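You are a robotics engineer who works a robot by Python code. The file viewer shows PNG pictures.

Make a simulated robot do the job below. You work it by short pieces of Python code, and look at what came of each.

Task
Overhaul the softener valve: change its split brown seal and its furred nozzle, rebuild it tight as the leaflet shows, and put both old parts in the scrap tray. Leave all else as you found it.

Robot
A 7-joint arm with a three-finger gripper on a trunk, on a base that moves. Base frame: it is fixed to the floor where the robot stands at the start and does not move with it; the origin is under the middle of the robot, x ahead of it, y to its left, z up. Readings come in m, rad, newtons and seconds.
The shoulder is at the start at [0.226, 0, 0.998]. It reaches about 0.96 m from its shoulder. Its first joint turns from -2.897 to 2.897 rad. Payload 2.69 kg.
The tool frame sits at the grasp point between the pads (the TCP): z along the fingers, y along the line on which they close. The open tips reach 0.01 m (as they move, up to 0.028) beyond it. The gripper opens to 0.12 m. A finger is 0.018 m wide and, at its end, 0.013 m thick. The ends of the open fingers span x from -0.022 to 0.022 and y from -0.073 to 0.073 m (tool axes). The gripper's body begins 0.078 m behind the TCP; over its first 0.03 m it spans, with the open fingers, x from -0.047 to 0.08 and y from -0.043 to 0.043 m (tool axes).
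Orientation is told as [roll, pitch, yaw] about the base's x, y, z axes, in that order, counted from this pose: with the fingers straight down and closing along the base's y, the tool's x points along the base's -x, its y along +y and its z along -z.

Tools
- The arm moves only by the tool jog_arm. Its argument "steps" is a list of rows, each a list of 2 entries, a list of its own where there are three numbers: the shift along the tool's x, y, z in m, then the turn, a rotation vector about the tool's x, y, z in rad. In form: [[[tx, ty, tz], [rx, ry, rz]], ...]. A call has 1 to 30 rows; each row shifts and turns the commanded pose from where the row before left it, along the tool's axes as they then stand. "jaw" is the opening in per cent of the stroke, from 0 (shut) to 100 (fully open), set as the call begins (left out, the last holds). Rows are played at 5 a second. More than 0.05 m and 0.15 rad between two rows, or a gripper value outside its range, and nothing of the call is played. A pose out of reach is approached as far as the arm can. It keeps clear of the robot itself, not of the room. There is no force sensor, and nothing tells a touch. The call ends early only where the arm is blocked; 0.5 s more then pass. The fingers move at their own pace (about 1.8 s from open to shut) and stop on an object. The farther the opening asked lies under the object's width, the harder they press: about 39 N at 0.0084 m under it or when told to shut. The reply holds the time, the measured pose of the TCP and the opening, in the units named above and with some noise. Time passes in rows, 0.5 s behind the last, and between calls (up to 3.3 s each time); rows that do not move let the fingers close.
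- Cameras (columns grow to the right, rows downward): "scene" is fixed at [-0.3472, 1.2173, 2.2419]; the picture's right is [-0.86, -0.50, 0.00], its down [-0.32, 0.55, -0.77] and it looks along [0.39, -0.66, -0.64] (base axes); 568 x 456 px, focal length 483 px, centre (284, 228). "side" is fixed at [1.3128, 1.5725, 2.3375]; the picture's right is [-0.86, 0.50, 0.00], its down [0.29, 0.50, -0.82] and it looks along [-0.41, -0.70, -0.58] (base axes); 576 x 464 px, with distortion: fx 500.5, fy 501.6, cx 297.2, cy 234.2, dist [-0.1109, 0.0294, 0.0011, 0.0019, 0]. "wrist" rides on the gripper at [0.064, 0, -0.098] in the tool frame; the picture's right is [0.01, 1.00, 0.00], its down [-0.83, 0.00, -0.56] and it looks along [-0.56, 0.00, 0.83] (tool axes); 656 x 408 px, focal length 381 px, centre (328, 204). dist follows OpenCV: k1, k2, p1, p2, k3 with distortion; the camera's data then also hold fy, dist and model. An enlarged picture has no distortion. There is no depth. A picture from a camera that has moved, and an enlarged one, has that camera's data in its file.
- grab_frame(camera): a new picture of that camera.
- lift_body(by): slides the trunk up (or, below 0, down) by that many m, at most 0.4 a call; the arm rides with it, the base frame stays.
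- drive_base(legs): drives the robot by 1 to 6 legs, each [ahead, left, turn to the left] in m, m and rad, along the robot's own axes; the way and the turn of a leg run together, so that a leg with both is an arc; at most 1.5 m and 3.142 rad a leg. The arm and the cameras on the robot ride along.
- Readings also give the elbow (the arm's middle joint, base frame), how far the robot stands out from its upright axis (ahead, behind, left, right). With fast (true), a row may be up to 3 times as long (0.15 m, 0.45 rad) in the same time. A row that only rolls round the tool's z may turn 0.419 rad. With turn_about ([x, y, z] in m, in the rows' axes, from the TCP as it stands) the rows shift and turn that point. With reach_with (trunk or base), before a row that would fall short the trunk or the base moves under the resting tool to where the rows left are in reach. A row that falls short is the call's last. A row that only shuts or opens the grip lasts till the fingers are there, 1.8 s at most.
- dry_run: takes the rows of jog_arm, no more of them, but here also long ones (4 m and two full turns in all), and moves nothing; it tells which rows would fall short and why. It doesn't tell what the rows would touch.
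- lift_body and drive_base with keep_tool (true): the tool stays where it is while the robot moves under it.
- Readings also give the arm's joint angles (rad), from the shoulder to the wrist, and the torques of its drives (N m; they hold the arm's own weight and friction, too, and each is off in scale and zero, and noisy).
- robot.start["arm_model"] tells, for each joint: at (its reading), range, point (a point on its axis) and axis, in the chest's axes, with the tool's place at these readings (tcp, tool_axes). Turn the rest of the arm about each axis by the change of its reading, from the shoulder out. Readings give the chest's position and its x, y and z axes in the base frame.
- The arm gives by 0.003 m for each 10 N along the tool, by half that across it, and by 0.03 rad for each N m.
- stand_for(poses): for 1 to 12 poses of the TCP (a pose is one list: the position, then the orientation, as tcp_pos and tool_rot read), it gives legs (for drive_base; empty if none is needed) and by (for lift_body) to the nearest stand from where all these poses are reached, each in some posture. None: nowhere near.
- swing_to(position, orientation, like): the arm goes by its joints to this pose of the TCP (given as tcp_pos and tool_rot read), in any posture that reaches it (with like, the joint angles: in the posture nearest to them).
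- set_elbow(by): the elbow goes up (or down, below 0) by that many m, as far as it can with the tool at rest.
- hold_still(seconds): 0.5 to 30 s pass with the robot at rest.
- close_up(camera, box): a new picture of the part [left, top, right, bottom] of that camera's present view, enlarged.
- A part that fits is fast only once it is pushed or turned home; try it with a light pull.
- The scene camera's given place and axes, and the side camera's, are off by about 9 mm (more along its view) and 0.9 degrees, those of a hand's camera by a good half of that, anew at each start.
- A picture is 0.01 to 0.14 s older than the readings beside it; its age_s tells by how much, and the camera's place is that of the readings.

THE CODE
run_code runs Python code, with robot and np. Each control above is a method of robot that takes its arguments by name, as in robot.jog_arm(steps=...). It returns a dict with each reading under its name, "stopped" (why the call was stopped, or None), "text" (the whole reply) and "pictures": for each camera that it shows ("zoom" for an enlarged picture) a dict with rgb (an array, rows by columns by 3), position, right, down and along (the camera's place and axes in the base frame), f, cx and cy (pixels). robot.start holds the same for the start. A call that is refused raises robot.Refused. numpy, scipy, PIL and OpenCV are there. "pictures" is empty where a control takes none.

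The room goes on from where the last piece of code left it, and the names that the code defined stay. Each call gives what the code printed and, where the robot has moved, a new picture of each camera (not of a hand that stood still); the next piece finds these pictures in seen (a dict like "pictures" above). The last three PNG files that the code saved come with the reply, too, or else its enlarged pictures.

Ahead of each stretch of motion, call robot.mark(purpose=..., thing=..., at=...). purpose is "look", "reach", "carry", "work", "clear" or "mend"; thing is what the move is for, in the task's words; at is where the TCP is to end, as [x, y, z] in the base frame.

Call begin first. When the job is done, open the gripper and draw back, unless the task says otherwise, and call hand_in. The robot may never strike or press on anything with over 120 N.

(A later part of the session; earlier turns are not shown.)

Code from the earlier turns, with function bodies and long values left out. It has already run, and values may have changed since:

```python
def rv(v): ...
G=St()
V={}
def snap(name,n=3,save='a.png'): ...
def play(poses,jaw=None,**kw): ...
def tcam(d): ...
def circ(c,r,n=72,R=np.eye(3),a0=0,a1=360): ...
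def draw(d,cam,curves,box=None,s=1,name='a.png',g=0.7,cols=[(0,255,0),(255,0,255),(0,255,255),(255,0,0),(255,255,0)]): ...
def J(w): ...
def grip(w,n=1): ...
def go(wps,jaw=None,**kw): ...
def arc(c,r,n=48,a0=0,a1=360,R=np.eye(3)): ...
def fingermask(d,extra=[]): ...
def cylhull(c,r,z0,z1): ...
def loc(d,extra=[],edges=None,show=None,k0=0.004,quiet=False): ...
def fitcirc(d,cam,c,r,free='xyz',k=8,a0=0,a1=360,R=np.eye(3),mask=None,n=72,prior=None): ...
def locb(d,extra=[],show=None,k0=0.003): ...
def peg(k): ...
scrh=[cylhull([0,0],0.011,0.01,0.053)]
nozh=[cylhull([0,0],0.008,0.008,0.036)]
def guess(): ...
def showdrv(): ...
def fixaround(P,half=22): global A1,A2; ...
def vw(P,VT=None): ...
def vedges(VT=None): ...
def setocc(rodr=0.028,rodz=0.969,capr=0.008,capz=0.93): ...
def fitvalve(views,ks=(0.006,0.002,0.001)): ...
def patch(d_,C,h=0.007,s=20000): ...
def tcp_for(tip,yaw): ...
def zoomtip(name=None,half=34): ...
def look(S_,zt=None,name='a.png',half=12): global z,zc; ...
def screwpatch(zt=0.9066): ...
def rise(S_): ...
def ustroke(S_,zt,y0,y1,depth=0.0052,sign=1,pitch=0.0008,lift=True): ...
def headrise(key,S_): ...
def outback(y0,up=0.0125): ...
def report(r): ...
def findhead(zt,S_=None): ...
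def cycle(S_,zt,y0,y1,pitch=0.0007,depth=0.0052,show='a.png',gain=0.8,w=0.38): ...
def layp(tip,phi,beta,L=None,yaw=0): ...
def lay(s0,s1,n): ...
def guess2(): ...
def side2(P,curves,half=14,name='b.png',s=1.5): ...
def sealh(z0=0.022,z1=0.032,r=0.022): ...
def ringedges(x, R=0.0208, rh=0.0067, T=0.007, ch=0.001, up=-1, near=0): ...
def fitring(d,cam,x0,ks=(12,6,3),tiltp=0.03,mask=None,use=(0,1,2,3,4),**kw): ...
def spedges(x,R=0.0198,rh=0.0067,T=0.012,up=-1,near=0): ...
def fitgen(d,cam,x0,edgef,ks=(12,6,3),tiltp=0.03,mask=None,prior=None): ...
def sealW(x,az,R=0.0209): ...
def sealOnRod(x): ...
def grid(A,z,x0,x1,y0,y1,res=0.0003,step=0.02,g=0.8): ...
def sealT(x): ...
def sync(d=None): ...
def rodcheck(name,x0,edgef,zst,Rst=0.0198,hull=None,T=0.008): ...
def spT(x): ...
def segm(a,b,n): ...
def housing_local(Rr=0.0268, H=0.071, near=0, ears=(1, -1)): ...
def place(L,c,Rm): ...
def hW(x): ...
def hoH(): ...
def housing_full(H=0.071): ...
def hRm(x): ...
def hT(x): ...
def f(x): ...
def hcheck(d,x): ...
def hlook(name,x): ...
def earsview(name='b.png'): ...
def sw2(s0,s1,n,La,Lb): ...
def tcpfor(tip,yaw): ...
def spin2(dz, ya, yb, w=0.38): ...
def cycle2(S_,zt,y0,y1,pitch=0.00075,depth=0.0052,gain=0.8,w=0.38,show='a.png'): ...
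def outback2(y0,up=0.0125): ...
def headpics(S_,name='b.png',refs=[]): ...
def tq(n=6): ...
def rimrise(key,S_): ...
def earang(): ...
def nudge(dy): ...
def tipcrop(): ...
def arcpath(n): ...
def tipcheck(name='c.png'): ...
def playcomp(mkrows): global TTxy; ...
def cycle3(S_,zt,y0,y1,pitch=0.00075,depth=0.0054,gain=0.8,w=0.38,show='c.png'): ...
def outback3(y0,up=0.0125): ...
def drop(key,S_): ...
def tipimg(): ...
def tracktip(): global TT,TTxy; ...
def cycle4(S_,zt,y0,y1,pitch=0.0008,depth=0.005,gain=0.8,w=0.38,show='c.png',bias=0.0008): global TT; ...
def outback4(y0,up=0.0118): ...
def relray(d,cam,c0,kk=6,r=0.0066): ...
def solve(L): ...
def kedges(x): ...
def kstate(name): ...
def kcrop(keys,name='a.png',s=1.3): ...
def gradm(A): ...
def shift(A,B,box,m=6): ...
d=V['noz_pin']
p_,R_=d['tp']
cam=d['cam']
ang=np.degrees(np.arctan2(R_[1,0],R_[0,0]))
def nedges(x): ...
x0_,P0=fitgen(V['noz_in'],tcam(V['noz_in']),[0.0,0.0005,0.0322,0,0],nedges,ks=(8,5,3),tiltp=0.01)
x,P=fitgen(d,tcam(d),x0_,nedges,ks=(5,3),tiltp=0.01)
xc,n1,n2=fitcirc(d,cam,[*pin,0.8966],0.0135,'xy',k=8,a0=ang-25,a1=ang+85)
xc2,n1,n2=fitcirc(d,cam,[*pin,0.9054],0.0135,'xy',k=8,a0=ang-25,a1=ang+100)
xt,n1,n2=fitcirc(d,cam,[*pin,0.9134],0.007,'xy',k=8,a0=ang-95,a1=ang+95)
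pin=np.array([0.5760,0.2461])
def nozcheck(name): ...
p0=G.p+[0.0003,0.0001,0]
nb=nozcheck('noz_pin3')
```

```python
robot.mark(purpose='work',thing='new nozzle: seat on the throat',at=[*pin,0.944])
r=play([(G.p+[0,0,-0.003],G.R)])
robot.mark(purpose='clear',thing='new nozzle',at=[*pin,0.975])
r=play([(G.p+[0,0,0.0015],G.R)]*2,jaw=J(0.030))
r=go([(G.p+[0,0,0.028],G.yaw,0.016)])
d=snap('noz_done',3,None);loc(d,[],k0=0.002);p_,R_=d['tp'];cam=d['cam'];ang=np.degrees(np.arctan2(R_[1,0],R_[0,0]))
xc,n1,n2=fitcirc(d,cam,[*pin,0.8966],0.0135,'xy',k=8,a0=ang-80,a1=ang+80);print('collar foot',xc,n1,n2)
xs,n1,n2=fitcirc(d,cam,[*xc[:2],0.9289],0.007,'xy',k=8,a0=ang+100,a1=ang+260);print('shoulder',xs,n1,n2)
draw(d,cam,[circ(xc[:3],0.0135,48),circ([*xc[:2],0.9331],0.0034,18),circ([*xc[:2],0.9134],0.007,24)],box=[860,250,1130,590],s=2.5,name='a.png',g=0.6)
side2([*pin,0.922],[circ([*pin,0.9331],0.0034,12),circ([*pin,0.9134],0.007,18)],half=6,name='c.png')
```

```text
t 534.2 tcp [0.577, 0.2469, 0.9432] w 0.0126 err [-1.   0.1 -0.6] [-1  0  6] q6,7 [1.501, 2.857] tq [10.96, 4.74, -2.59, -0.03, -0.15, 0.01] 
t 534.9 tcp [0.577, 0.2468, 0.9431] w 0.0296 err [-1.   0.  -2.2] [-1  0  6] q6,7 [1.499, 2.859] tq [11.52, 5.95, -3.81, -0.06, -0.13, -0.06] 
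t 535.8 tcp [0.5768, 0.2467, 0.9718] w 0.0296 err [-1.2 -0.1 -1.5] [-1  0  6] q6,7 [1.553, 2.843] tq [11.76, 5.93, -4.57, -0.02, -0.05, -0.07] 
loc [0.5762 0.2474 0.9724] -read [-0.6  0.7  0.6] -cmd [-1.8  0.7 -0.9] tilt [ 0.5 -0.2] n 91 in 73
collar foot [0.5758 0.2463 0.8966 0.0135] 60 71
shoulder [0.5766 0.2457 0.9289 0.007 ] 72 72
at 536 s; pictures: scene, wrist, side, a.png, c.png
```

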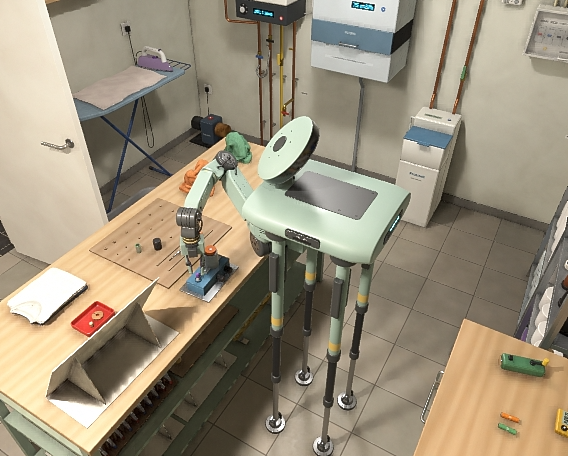

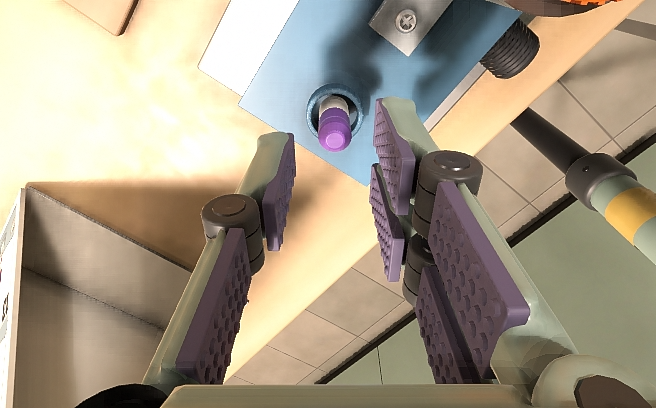

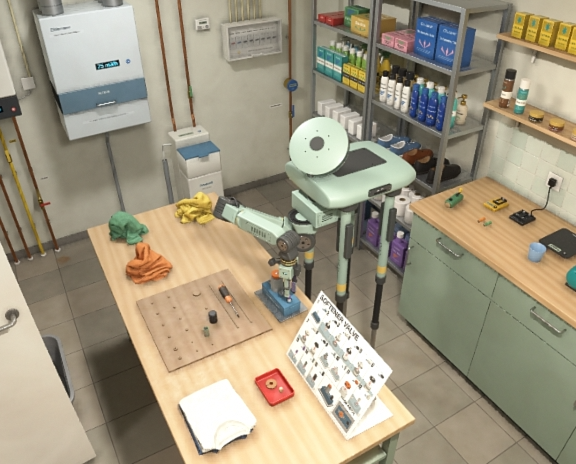

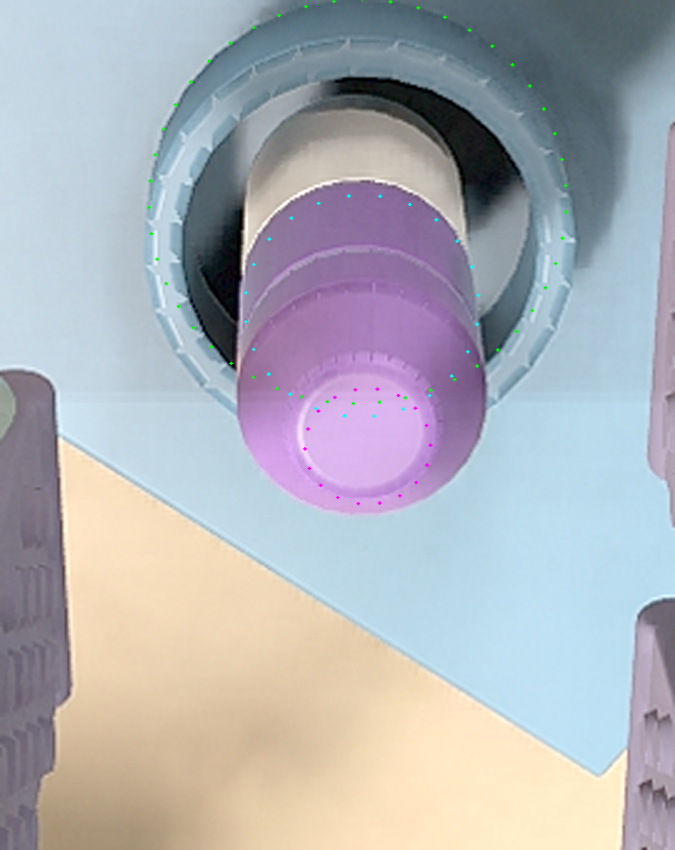

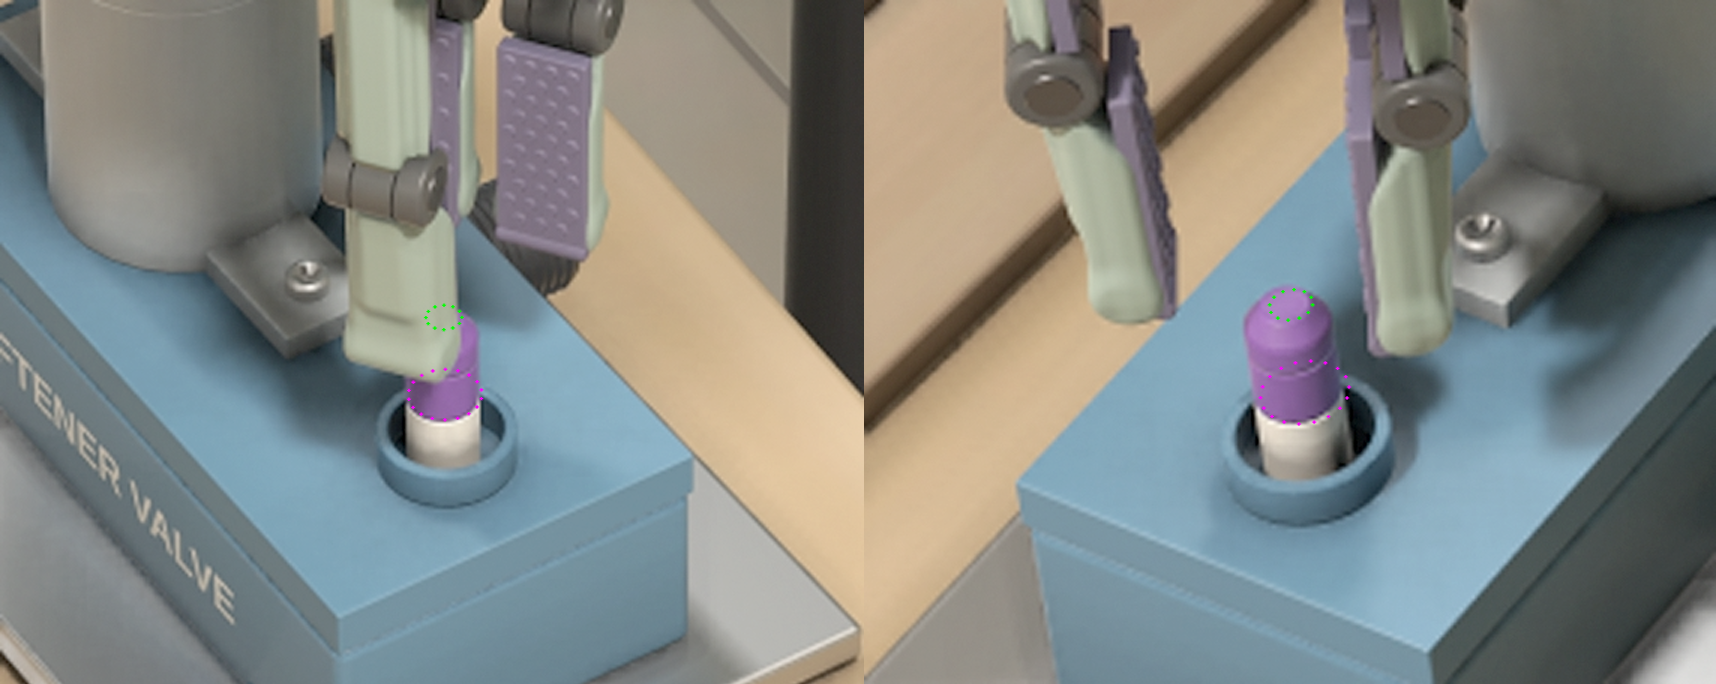

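```python
SCR=np.array([0.9316,0.2034]);YS=-2.7
robot.mark(purpose='reach',thing='screen',at=[*SCR,0.8975])
r=go([([0.64,0.24,0.982],-3.85),([0.89,0.208,0.96],YS-0.1),([SCR[0]-0.0002,SCR[1]-0.0015,0.94],YS,0.03),([SCR[0]-0.0002,SCR[1]-0.0015,0.924],YS,0.018)],blend=0.015,w=0.145)
G.bocc=[cylhull(SCR,0.012,0.846,0.887),cylhull(peg('cap'),0.018,0.846,0.895)]
d=snap('scr_pre',3,None);locb(d,k0=0.002);p_,R_=d['tp'];cam=d['cam'];ang=np.degrees(np.arctan2(R_[1,0],R_[0,0]))
xb,n1,n2=fitcirc(d,cam,[*SCR,0.8465],0.0104,'xy',k=10,a0=ang-70,a1=ang+70);print('base',xb,n1,n2)
xt,n1,n2=fitcirc(d,cam,[*xb[:2],0.8851],0.0104,'xy',k=6,a0=ang+100,a1=ang+260);print('top',xt,n1,n2)
print('in tool',R_.T@(xb[:3]-p_),R_.T@(xt[:3]-p_))
draw(d,cam,[circ(xb[:3],0.0104,36),circ(xt[:3],0.0104,36)],box=[800,200,1200,650],s=2,name='a.png')
```

```text
t 538.8 tcp [0.931, 0.2008, 0.9231] w 0.0296 err [-0.4 -1.1 -0.9] [-1 -2  5] q6,7 [1.691, 0.583] tq [20.99, 8.96, -0.53, -0.16, -0.22, -0.01] 
loc [0.9306 0.2021 0.923 ] -read [-0.4  1.3 -0.1] -cmd [-0.8  0.2 -1. ] tilt [0.2 0.5] n 48 in 41
base [0.9312 0.204  0.8465 0.0104] 61 72
top [0.9311 0.204  0.8851 0.0104] 71 72
in tool [ 0.0013 -0.0015  0.0765] [ 0.0012 -0.0015  0.0379]
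at 539 s; pictures: scene, wrist, side, a.png
```

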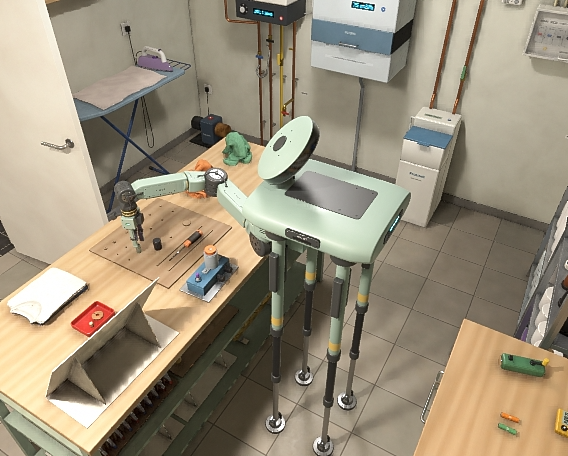

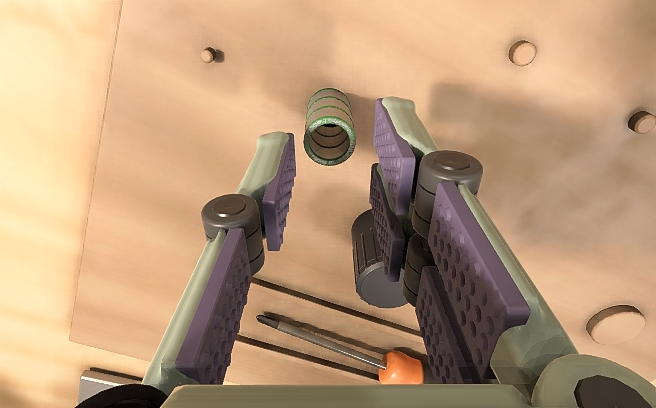

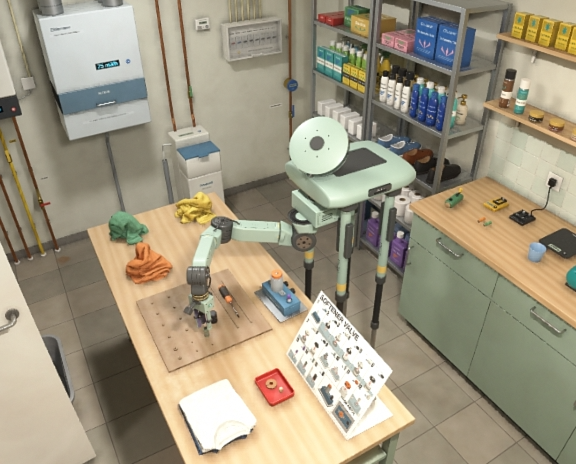

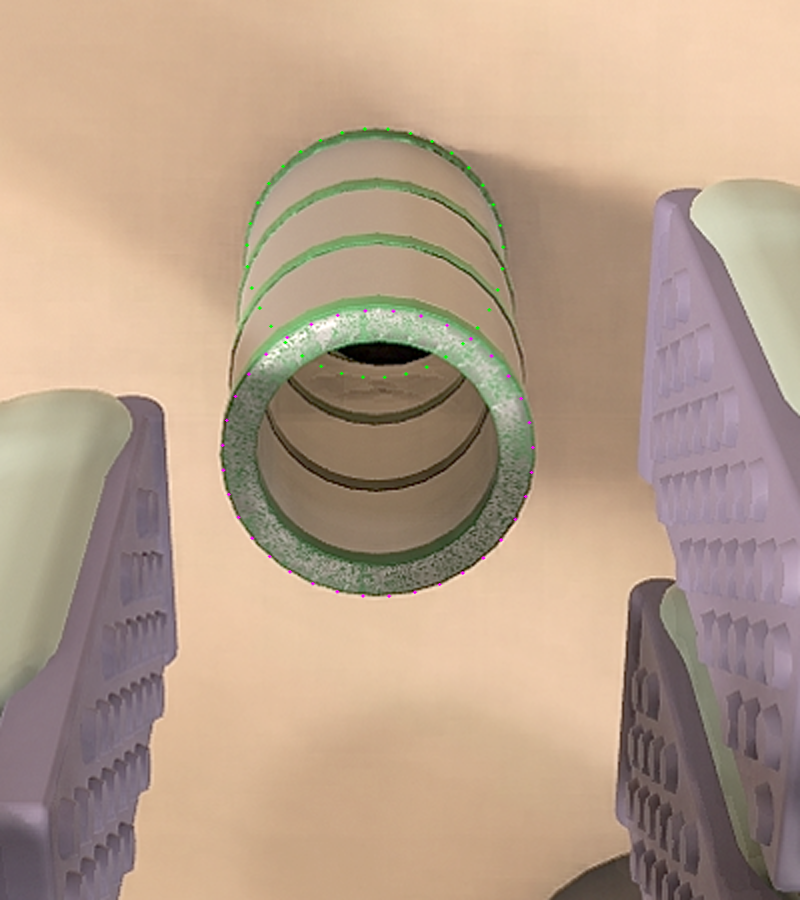

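```python
SCR=xb[:2].copy()
r=go([([G.p[0]+0.0003,G.p[1]+0.002,0.917],YS,0.012),([G.p[0]+0.0003,G.p[1]+0.002,0.8975],YS,0.014)],blend=0.002)
d=snap('scr_low',3,None);locb(d,k0=0.002);p_,R_=d['tp']
off=R_.T@(np.array([*SCR,0.8465])-p_);print('in tool',off);SZ=off[2]
def sedges(x):
    R=rv([x[3],x[4],0]);c=np.array(x[:3])  # c: bottom centre, tool frame
    return [arc(c,0.0104,16,-50,50,R=R),arc(c-R[:,2]*0.0386,0.0104,20,115,245,R=R),arc(c-R[:,2]*0.0386,0.0082,16,-60,60,R=R)]
if abs(off[0])<0.002 and abs(off[1]-0.0005)<0.002:
    r=grip(0.015)
    robot.mark(purpose='carry',thing='screen: over the nozzle',at=[*pin,0.947])
    p0=G.p.copy();YP=-1.5
    r=go([(p0+[0,0,0.015],YS,0.012),(p0+[-0.01,0.002,0.06],YS+0.1),([0.80,0.222,1.0],-2.1),([0.62,0.243,1.008],YP),([pin[0]+0.0002,pin[1]-0.0003,1.0],YP,0.025),([pin[0]+0.0002,pin[1]-0.0003,0.9325+SZ+0.0045],YP,0.012)],blend=0.01,w=0.145)
    d=snap('scr_pin',3,None);loc(d,scrh,k0=0.002);p_,R_=d['tp'];cam=d['cam'];ang=np.degrees(np.arctan2(R_[1,0],R_[0,0]))
    x,P=fitgen(d,tcam(d),[0,0.0006,SZ,0,0],sedges,ks=(10,5,3),tiltp=0.02)
    xc,n1,n2=fitcirc(d,cam,[*pin,0.8966],0.0135,'xy',k=8,a0=ang-70,a1=ang+70);print('collar foot',xc,n1,n2)
    sb=p_+R_@x[:3];print('screen bottom',sb)
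    draw(d,cam,[P@R_.T+p_,circ(xc[:3],0.0135,48)],box=[850,170,1150,680],s=2,name='a.png',g=0.6)
    side2([*pin,0.93],[circ(sb,0.0104,24)],half=6,name='c.png')
```

```text
t 540.1 tcp [0.9312, 0.2053, 0.897] w 0.0296 err [-0.5  1.4 -0.5] [-1 -4  5] q6,7 [1.655, 0.592] tq [20.96, 9.16, -0.31, -0.16, -0.25, -0.05] 
loc [0.9324 0.2058 0.8966] -read [ 1.2  0.5 -0.4] -cmd [ 0.7  1.9 -0.9] tilt [1.8 0.5] n 32 in 29
in tool [-0.002   0.001   0.0501]
t 540.8 tcp [0.9313, 0.205, 0.8969] w 0.0194 err [-0.4  1.1 -0.6] [-1 -4  5] q6,7 [1.655, 0.592] tq [21.44, 9.23, -0.46, -0.03, -0.17, -0.07] 
t 544.1 tcp [0.5753, 0.2449, 0.9863] w 0.0194 err [-0.9 -0.9 -0.8] [-2  0  8] q6,7 [1.686, 0.361] tq [12.04, 6.25, -3.79, -0.21, -0.2, 0.03] 
loc [0.5748 0.2449 0.9858] -read [-0.5  0.  -0.5] -cmd [-1.4 -0.9 -1.3] tilt [-1.9 -1.6] n 75 in 75
fit [-0.0009  0.0008  0.0517  0.0136 -0.0047] in 24 of 51
collar foot [0.5759 0.2463 0.8966 0.0135] 66 72
screen bottom [0.5756 0.244  0.9341]
at 544 s; pictures: scene, wrist, side, a.png, c.png
```

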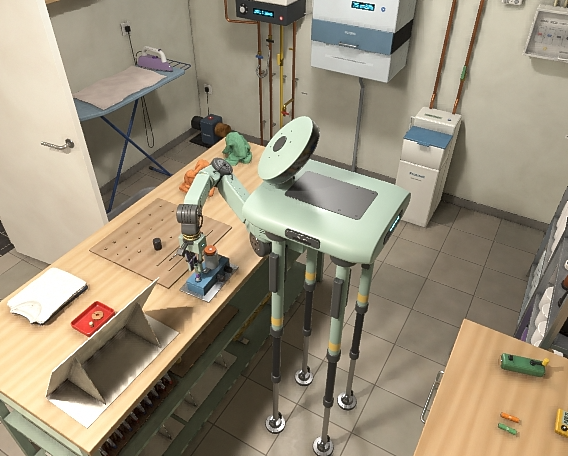

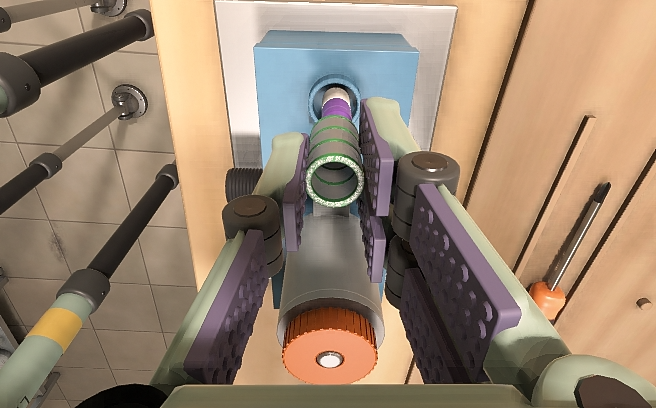

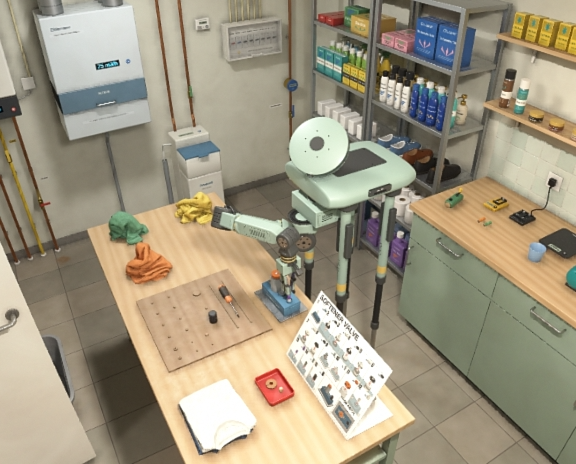

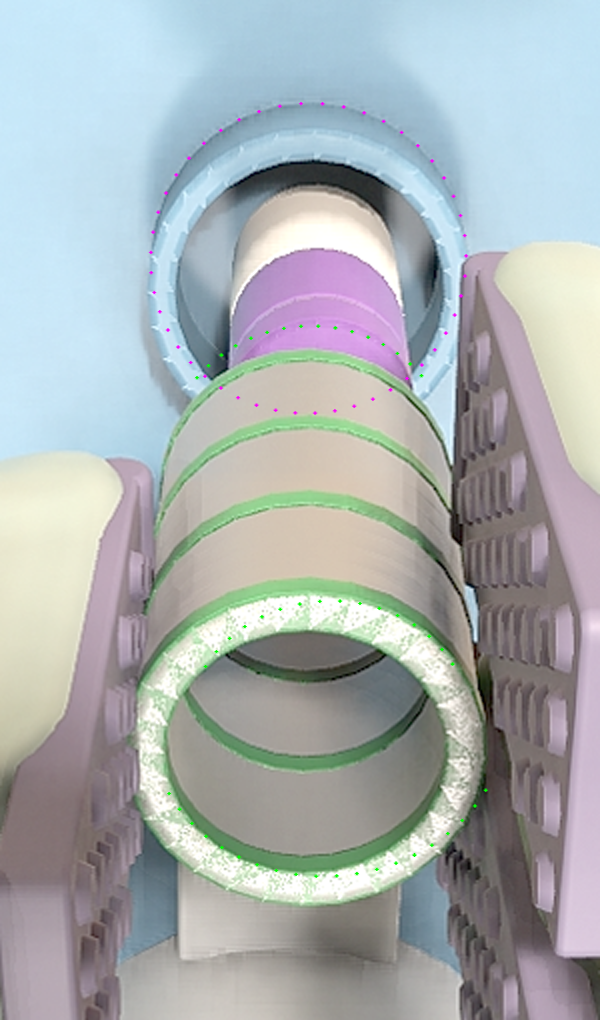

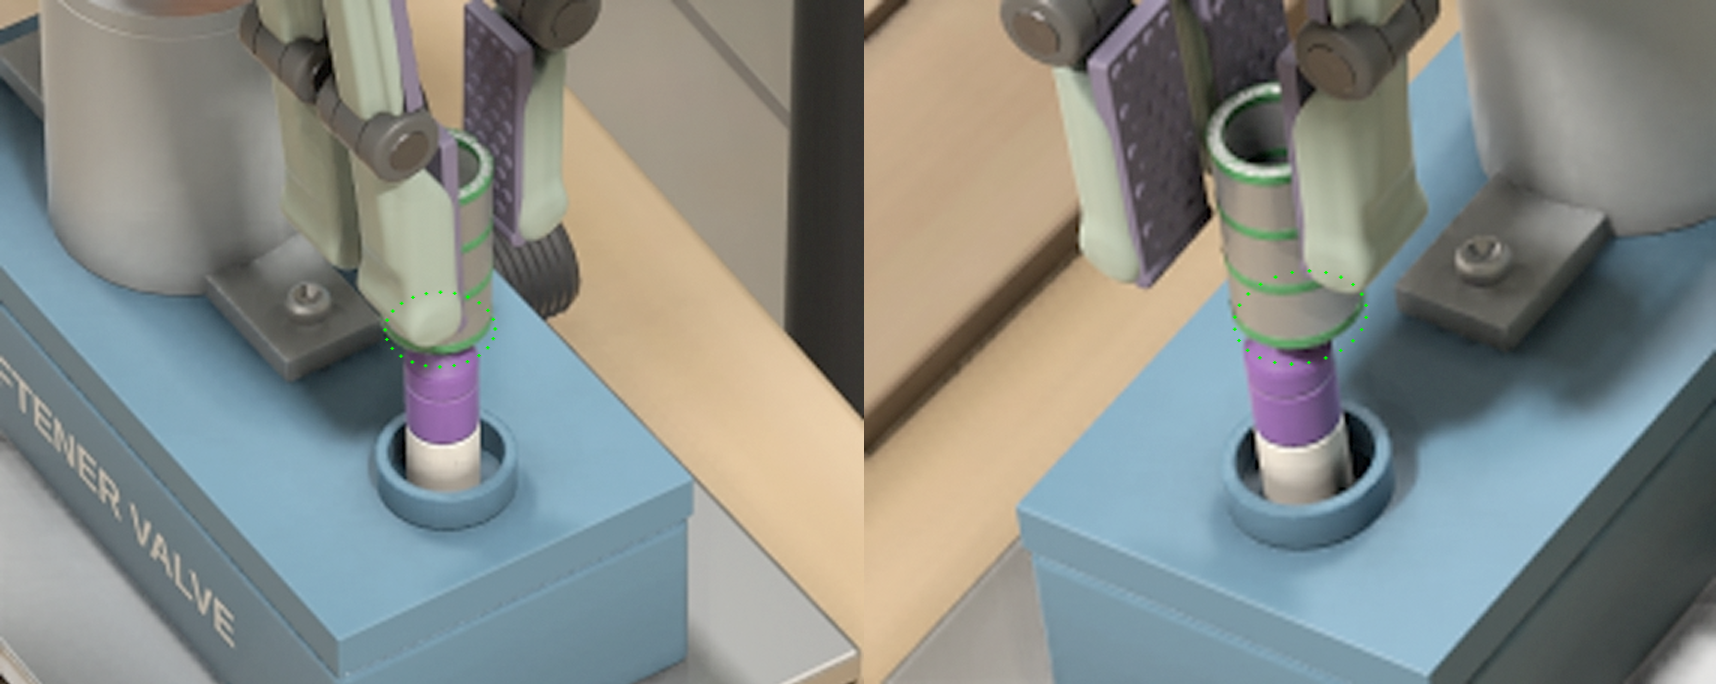

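```python
def scrfit(d,x0=None,show=True):
    p_,R_=d['tp'];cam=d['cam'];ang=np.degrees(np.arctan2(R_[1,0],R_[0,0]))
    x,P=fitgen(d,tcam(d),[-0.002,0.0006,SZ,0,0] if x0 is None else x0,sedges,ks=(5,3),tiltp=0.02)
    xc,n1,n2=fitcirc(d,cam,[*pin,0.8966],0.0135,'xy',k=6,a0=ang-70,a1=ang+70);print('collar foot',xc,n1,n2)
    sb=p_+R_@x[:3];print('screen bottom',sb,'need',np.round((xc[:2]-sb[:2])*1000,1))
    draw(d,cam,[P@R_.T+p_,circ(xc[:3],0.0135,48)],box=[850,170,1150,680],s=2,name='a.png',g=0.6)
    side2([*pin,0.92],[circ(sb,0.0104,24)],half=6,name='c.png');return x,sb
xs_,sb=scrfit(V['scr_pin'])
```

```text
fit [-0.0022  0.0006  0.0507 -0.0148 -0.0052] in 50 of 52
collar foot [0.5759 0.2463 0.8966 0.0135] 66 72
screen bottom [0.5755 0.2427 0.9351] need [0.4 3.6]
at 544 s; pictures: a.png, c.png
```

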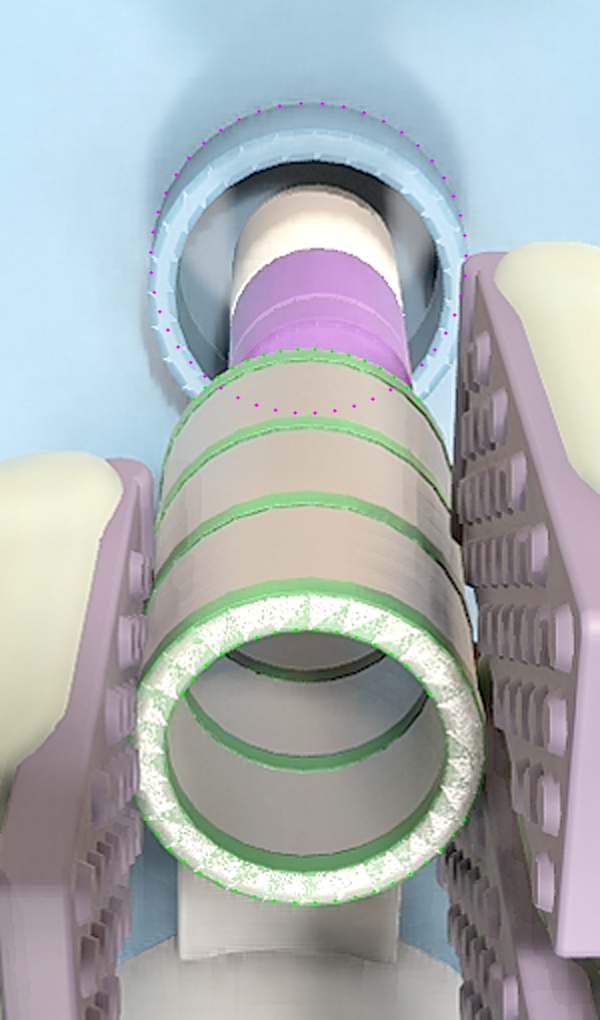

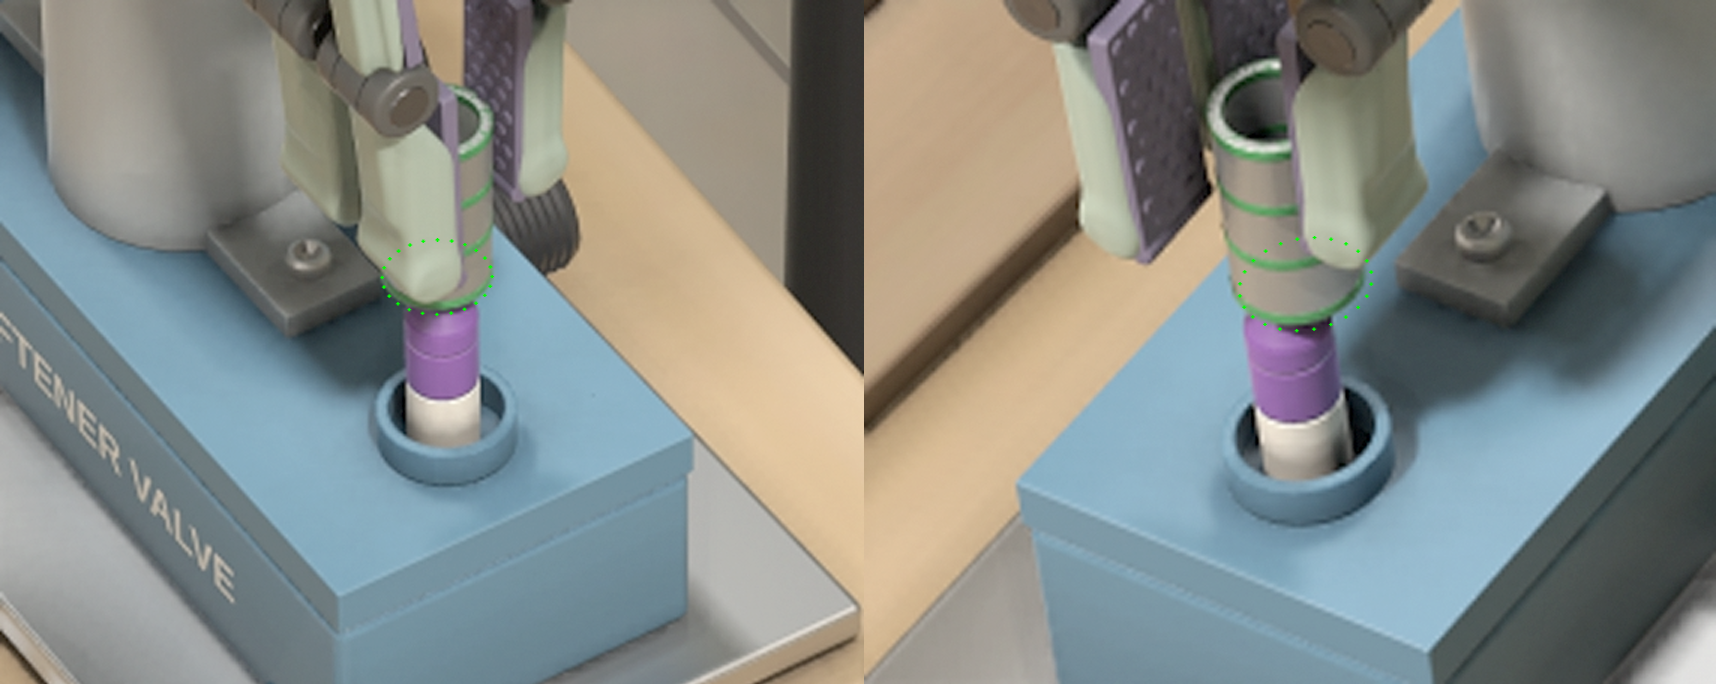

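```python
p0=G.p+[0.0003,0.0031,0]
r=play([(p0+[0,0,-dz],G.R) for dz in(0.001,0.004,0.009,0.015,0.021,0.026)])
d=snap('scr_pin2',3,None);loc(d,scrh,k0=0.002);xs_,sb=scrfit(d,xs_)
```

```text
t 545.7 tcp [0.5751, 0.2484, 0.9602] w 0.0194 err [-1.4 -0.5 -0.9] [-2  0  8] q6,7 [1.644, 0.374] tq [11.63, 6.33, -3.68, -0.11, -0.21, -0.14] 
loc [0.5753 0.2485 0.9599] -read [ 0.2  0.1 -0.3] -cmd [-1.2 -0.4 -1.3] tilt [-1.  -1.6] n 82 in 78
fit [-0.0018  0.0007  0.0506 -0.0186  0.0038] in 36 of 52
collar foot [0.5759 0.2462 0.8966 0.0135] 60 67
screen bottom [0.5761 0.2466 0.9093] need [-0.2 -0.4]
at 546 s; pictures: scene, wrist, side, a.png, c.png
```

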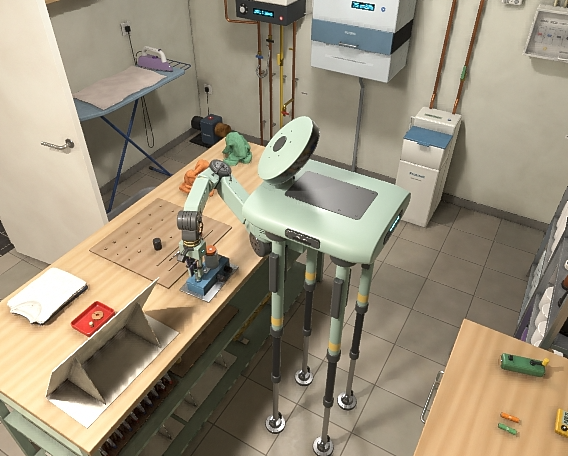

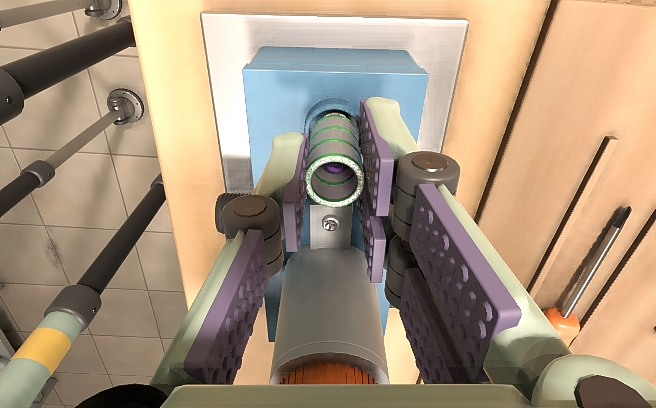

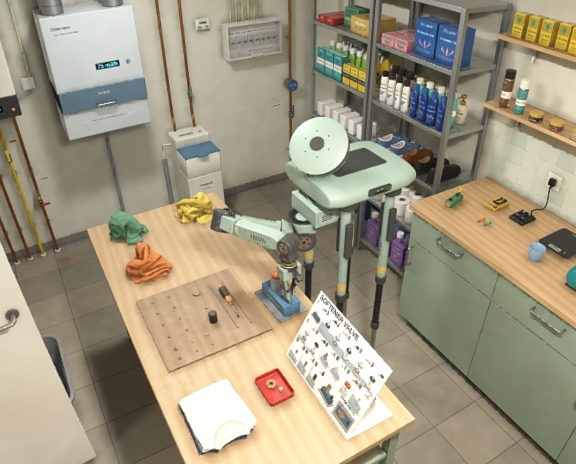

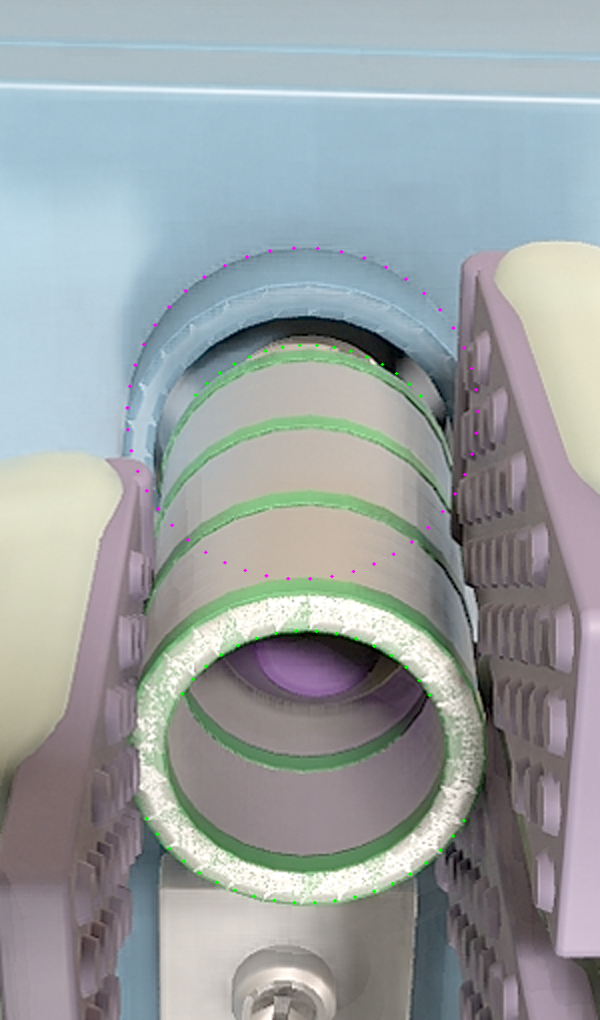

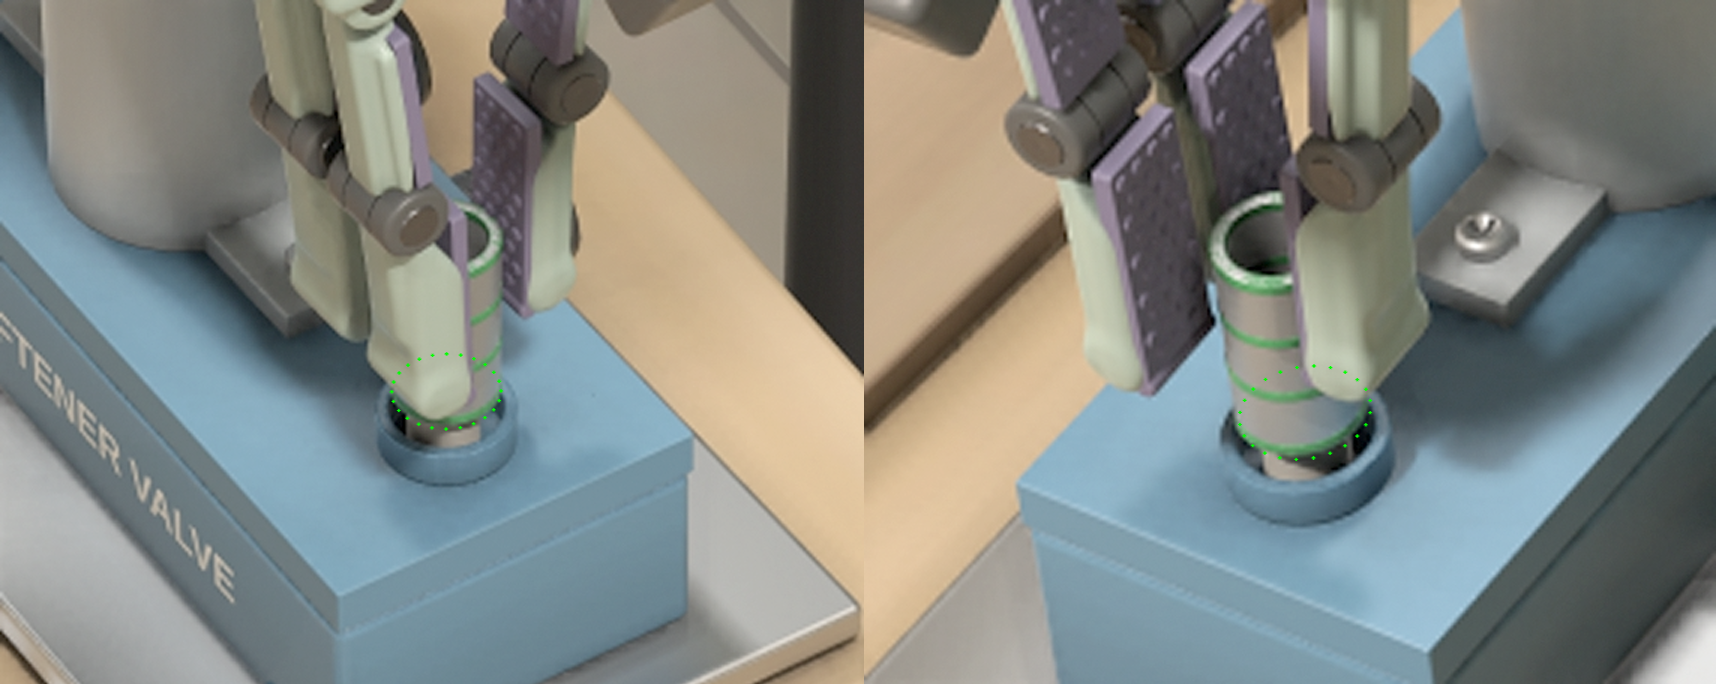

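```python
p0=G.p+[-0.0002,-0.0001,0]
r=play([(p0+[0,0,-dz],G.R) for dz in(0.003,0.006,0.010,0.013,0.0145)])
d=snap('scr_pin3',3,None);loc(d,scrh,k0=0.002);xs_,sb=scrfit(d,xs_)
```

```text
t 546.9 tcp [0.5753, 0.248, 0.95] w 0.0194 err [-1.  -0.8  3.4] [-3 -4  3] q6,7 [1.63, 0.38] tq [11.49, 4.07, -3.05, -0.44, -1.1, -0.15] 
loc [0.5754 0.2471 0.9506] -read [ 0.1 -0.9  0.6] -cmd [-0.9 -1.7  3.9] tilt [ 2.9 -3.4] n 83 in 76
fit [-0.0035  0.0011  0.0543 -0.0327  0.03  ] in 25 of 43
collar foot [0.5759 0.2462 0.8966 0.0135] 64 72
screen bottom [0.5769 0.2435 0.8963] need [-1.   2.7]
at 547 s; pictures: scene, wrist, side, a.png, c.png
```

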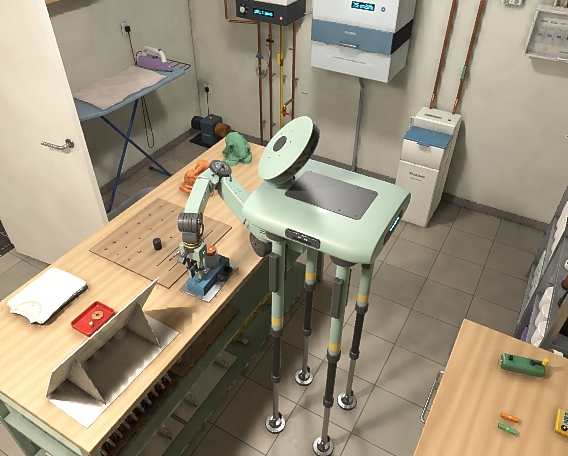

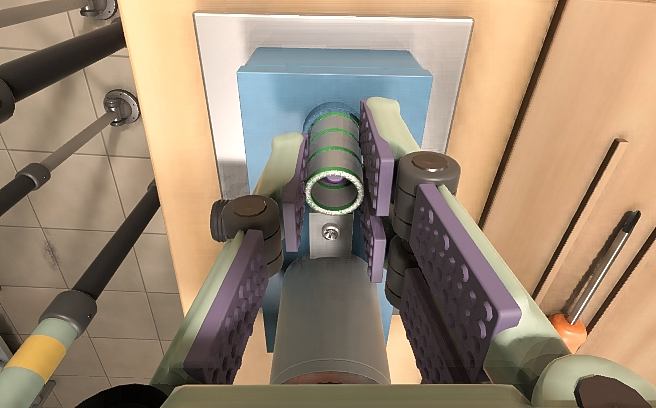

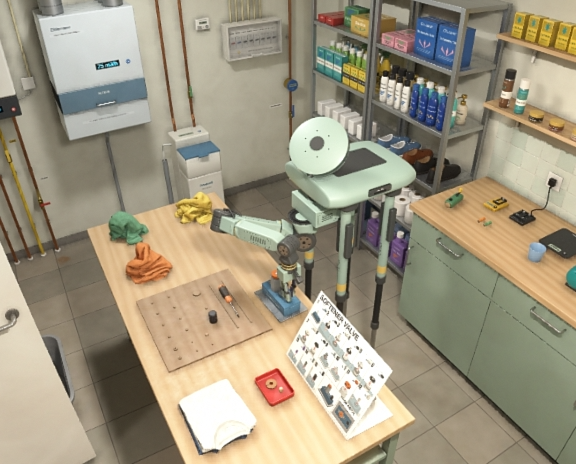

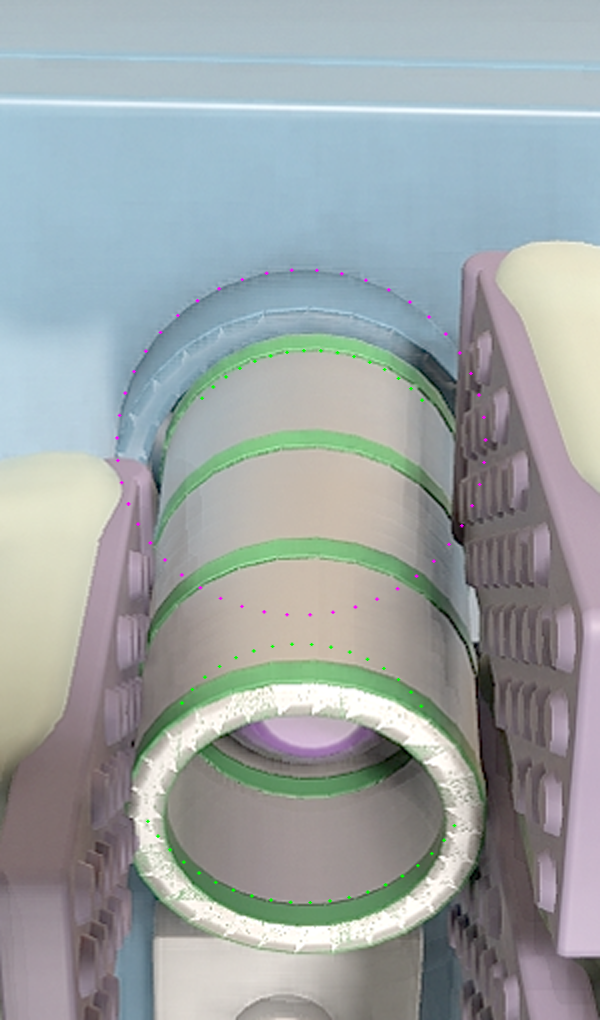

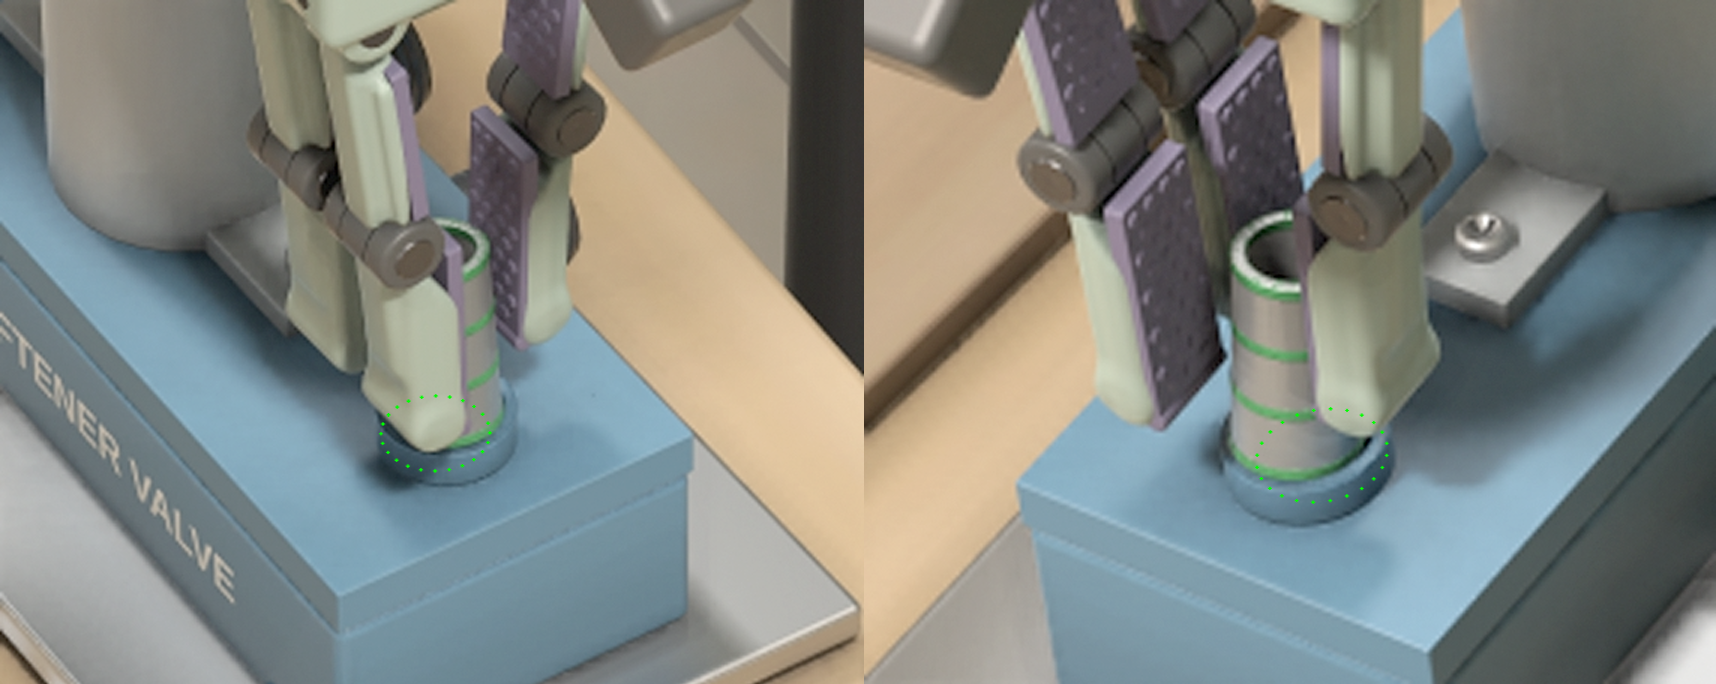

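```python
d=V['scr_pin3'];xs2,sb=scrfit(d,[0.0003,0.0009,0.0485,-0.02,0.15])
d=V['noz_done'];cam=d['cam']
for zc_ in(0.9044,0.9054):
    print(fitcirc(d,cam,[0.5758,0.2463,zc_],0.0112,'xyr',k=4,a0=-140,a1=40))
d=V['scr_pin'];cam=d['cam']
for zc_ in(0.9036,0.9046):
    print(fitcirc(d,cam,[0.5758,0.2463,zc_],0.0112,'xyr',k=4,a0=0,a1=180))
print(fitcirc(d,cam,[0.5758,0.2463,0.8966],0.007,'xy',k=5,a0=20,a1=160),fitcirc(d,cam,[0.5758,0.2463,0.9126],0.007,'xy',k=5,a0=20,a1=160))
```

```text
fit [ 0.0009  0.001   0.0472 -0.0293  0.1505] in 42 of 52
collar foot [0.5759 0.2462 0.8966 0.0135] 64 72
screen bottom [0.5765 0.2479 0.9034] need [-0.5 -1.7]
(array([0.5758, 0.2463, 0.9044, 0.0112]), 67, 72)
(array([0.5761, 0.246 , 0.9054, 0.0111]), 67, 72)
(array([0.5759, 0.2459, 0.9036, 0.0112]), 72, 72)
(array([0.5759, 0.2463, 0.9046, 0.0112]), 72, 72)
(array([0.5765, 0.246 , 0.8966, 0.007 ]), 68, 72) (array([0.5765, 0.246 , 0.9126, 0.007 ]), 67, 72)
at 547 s; pictures: a.png, c.png
```

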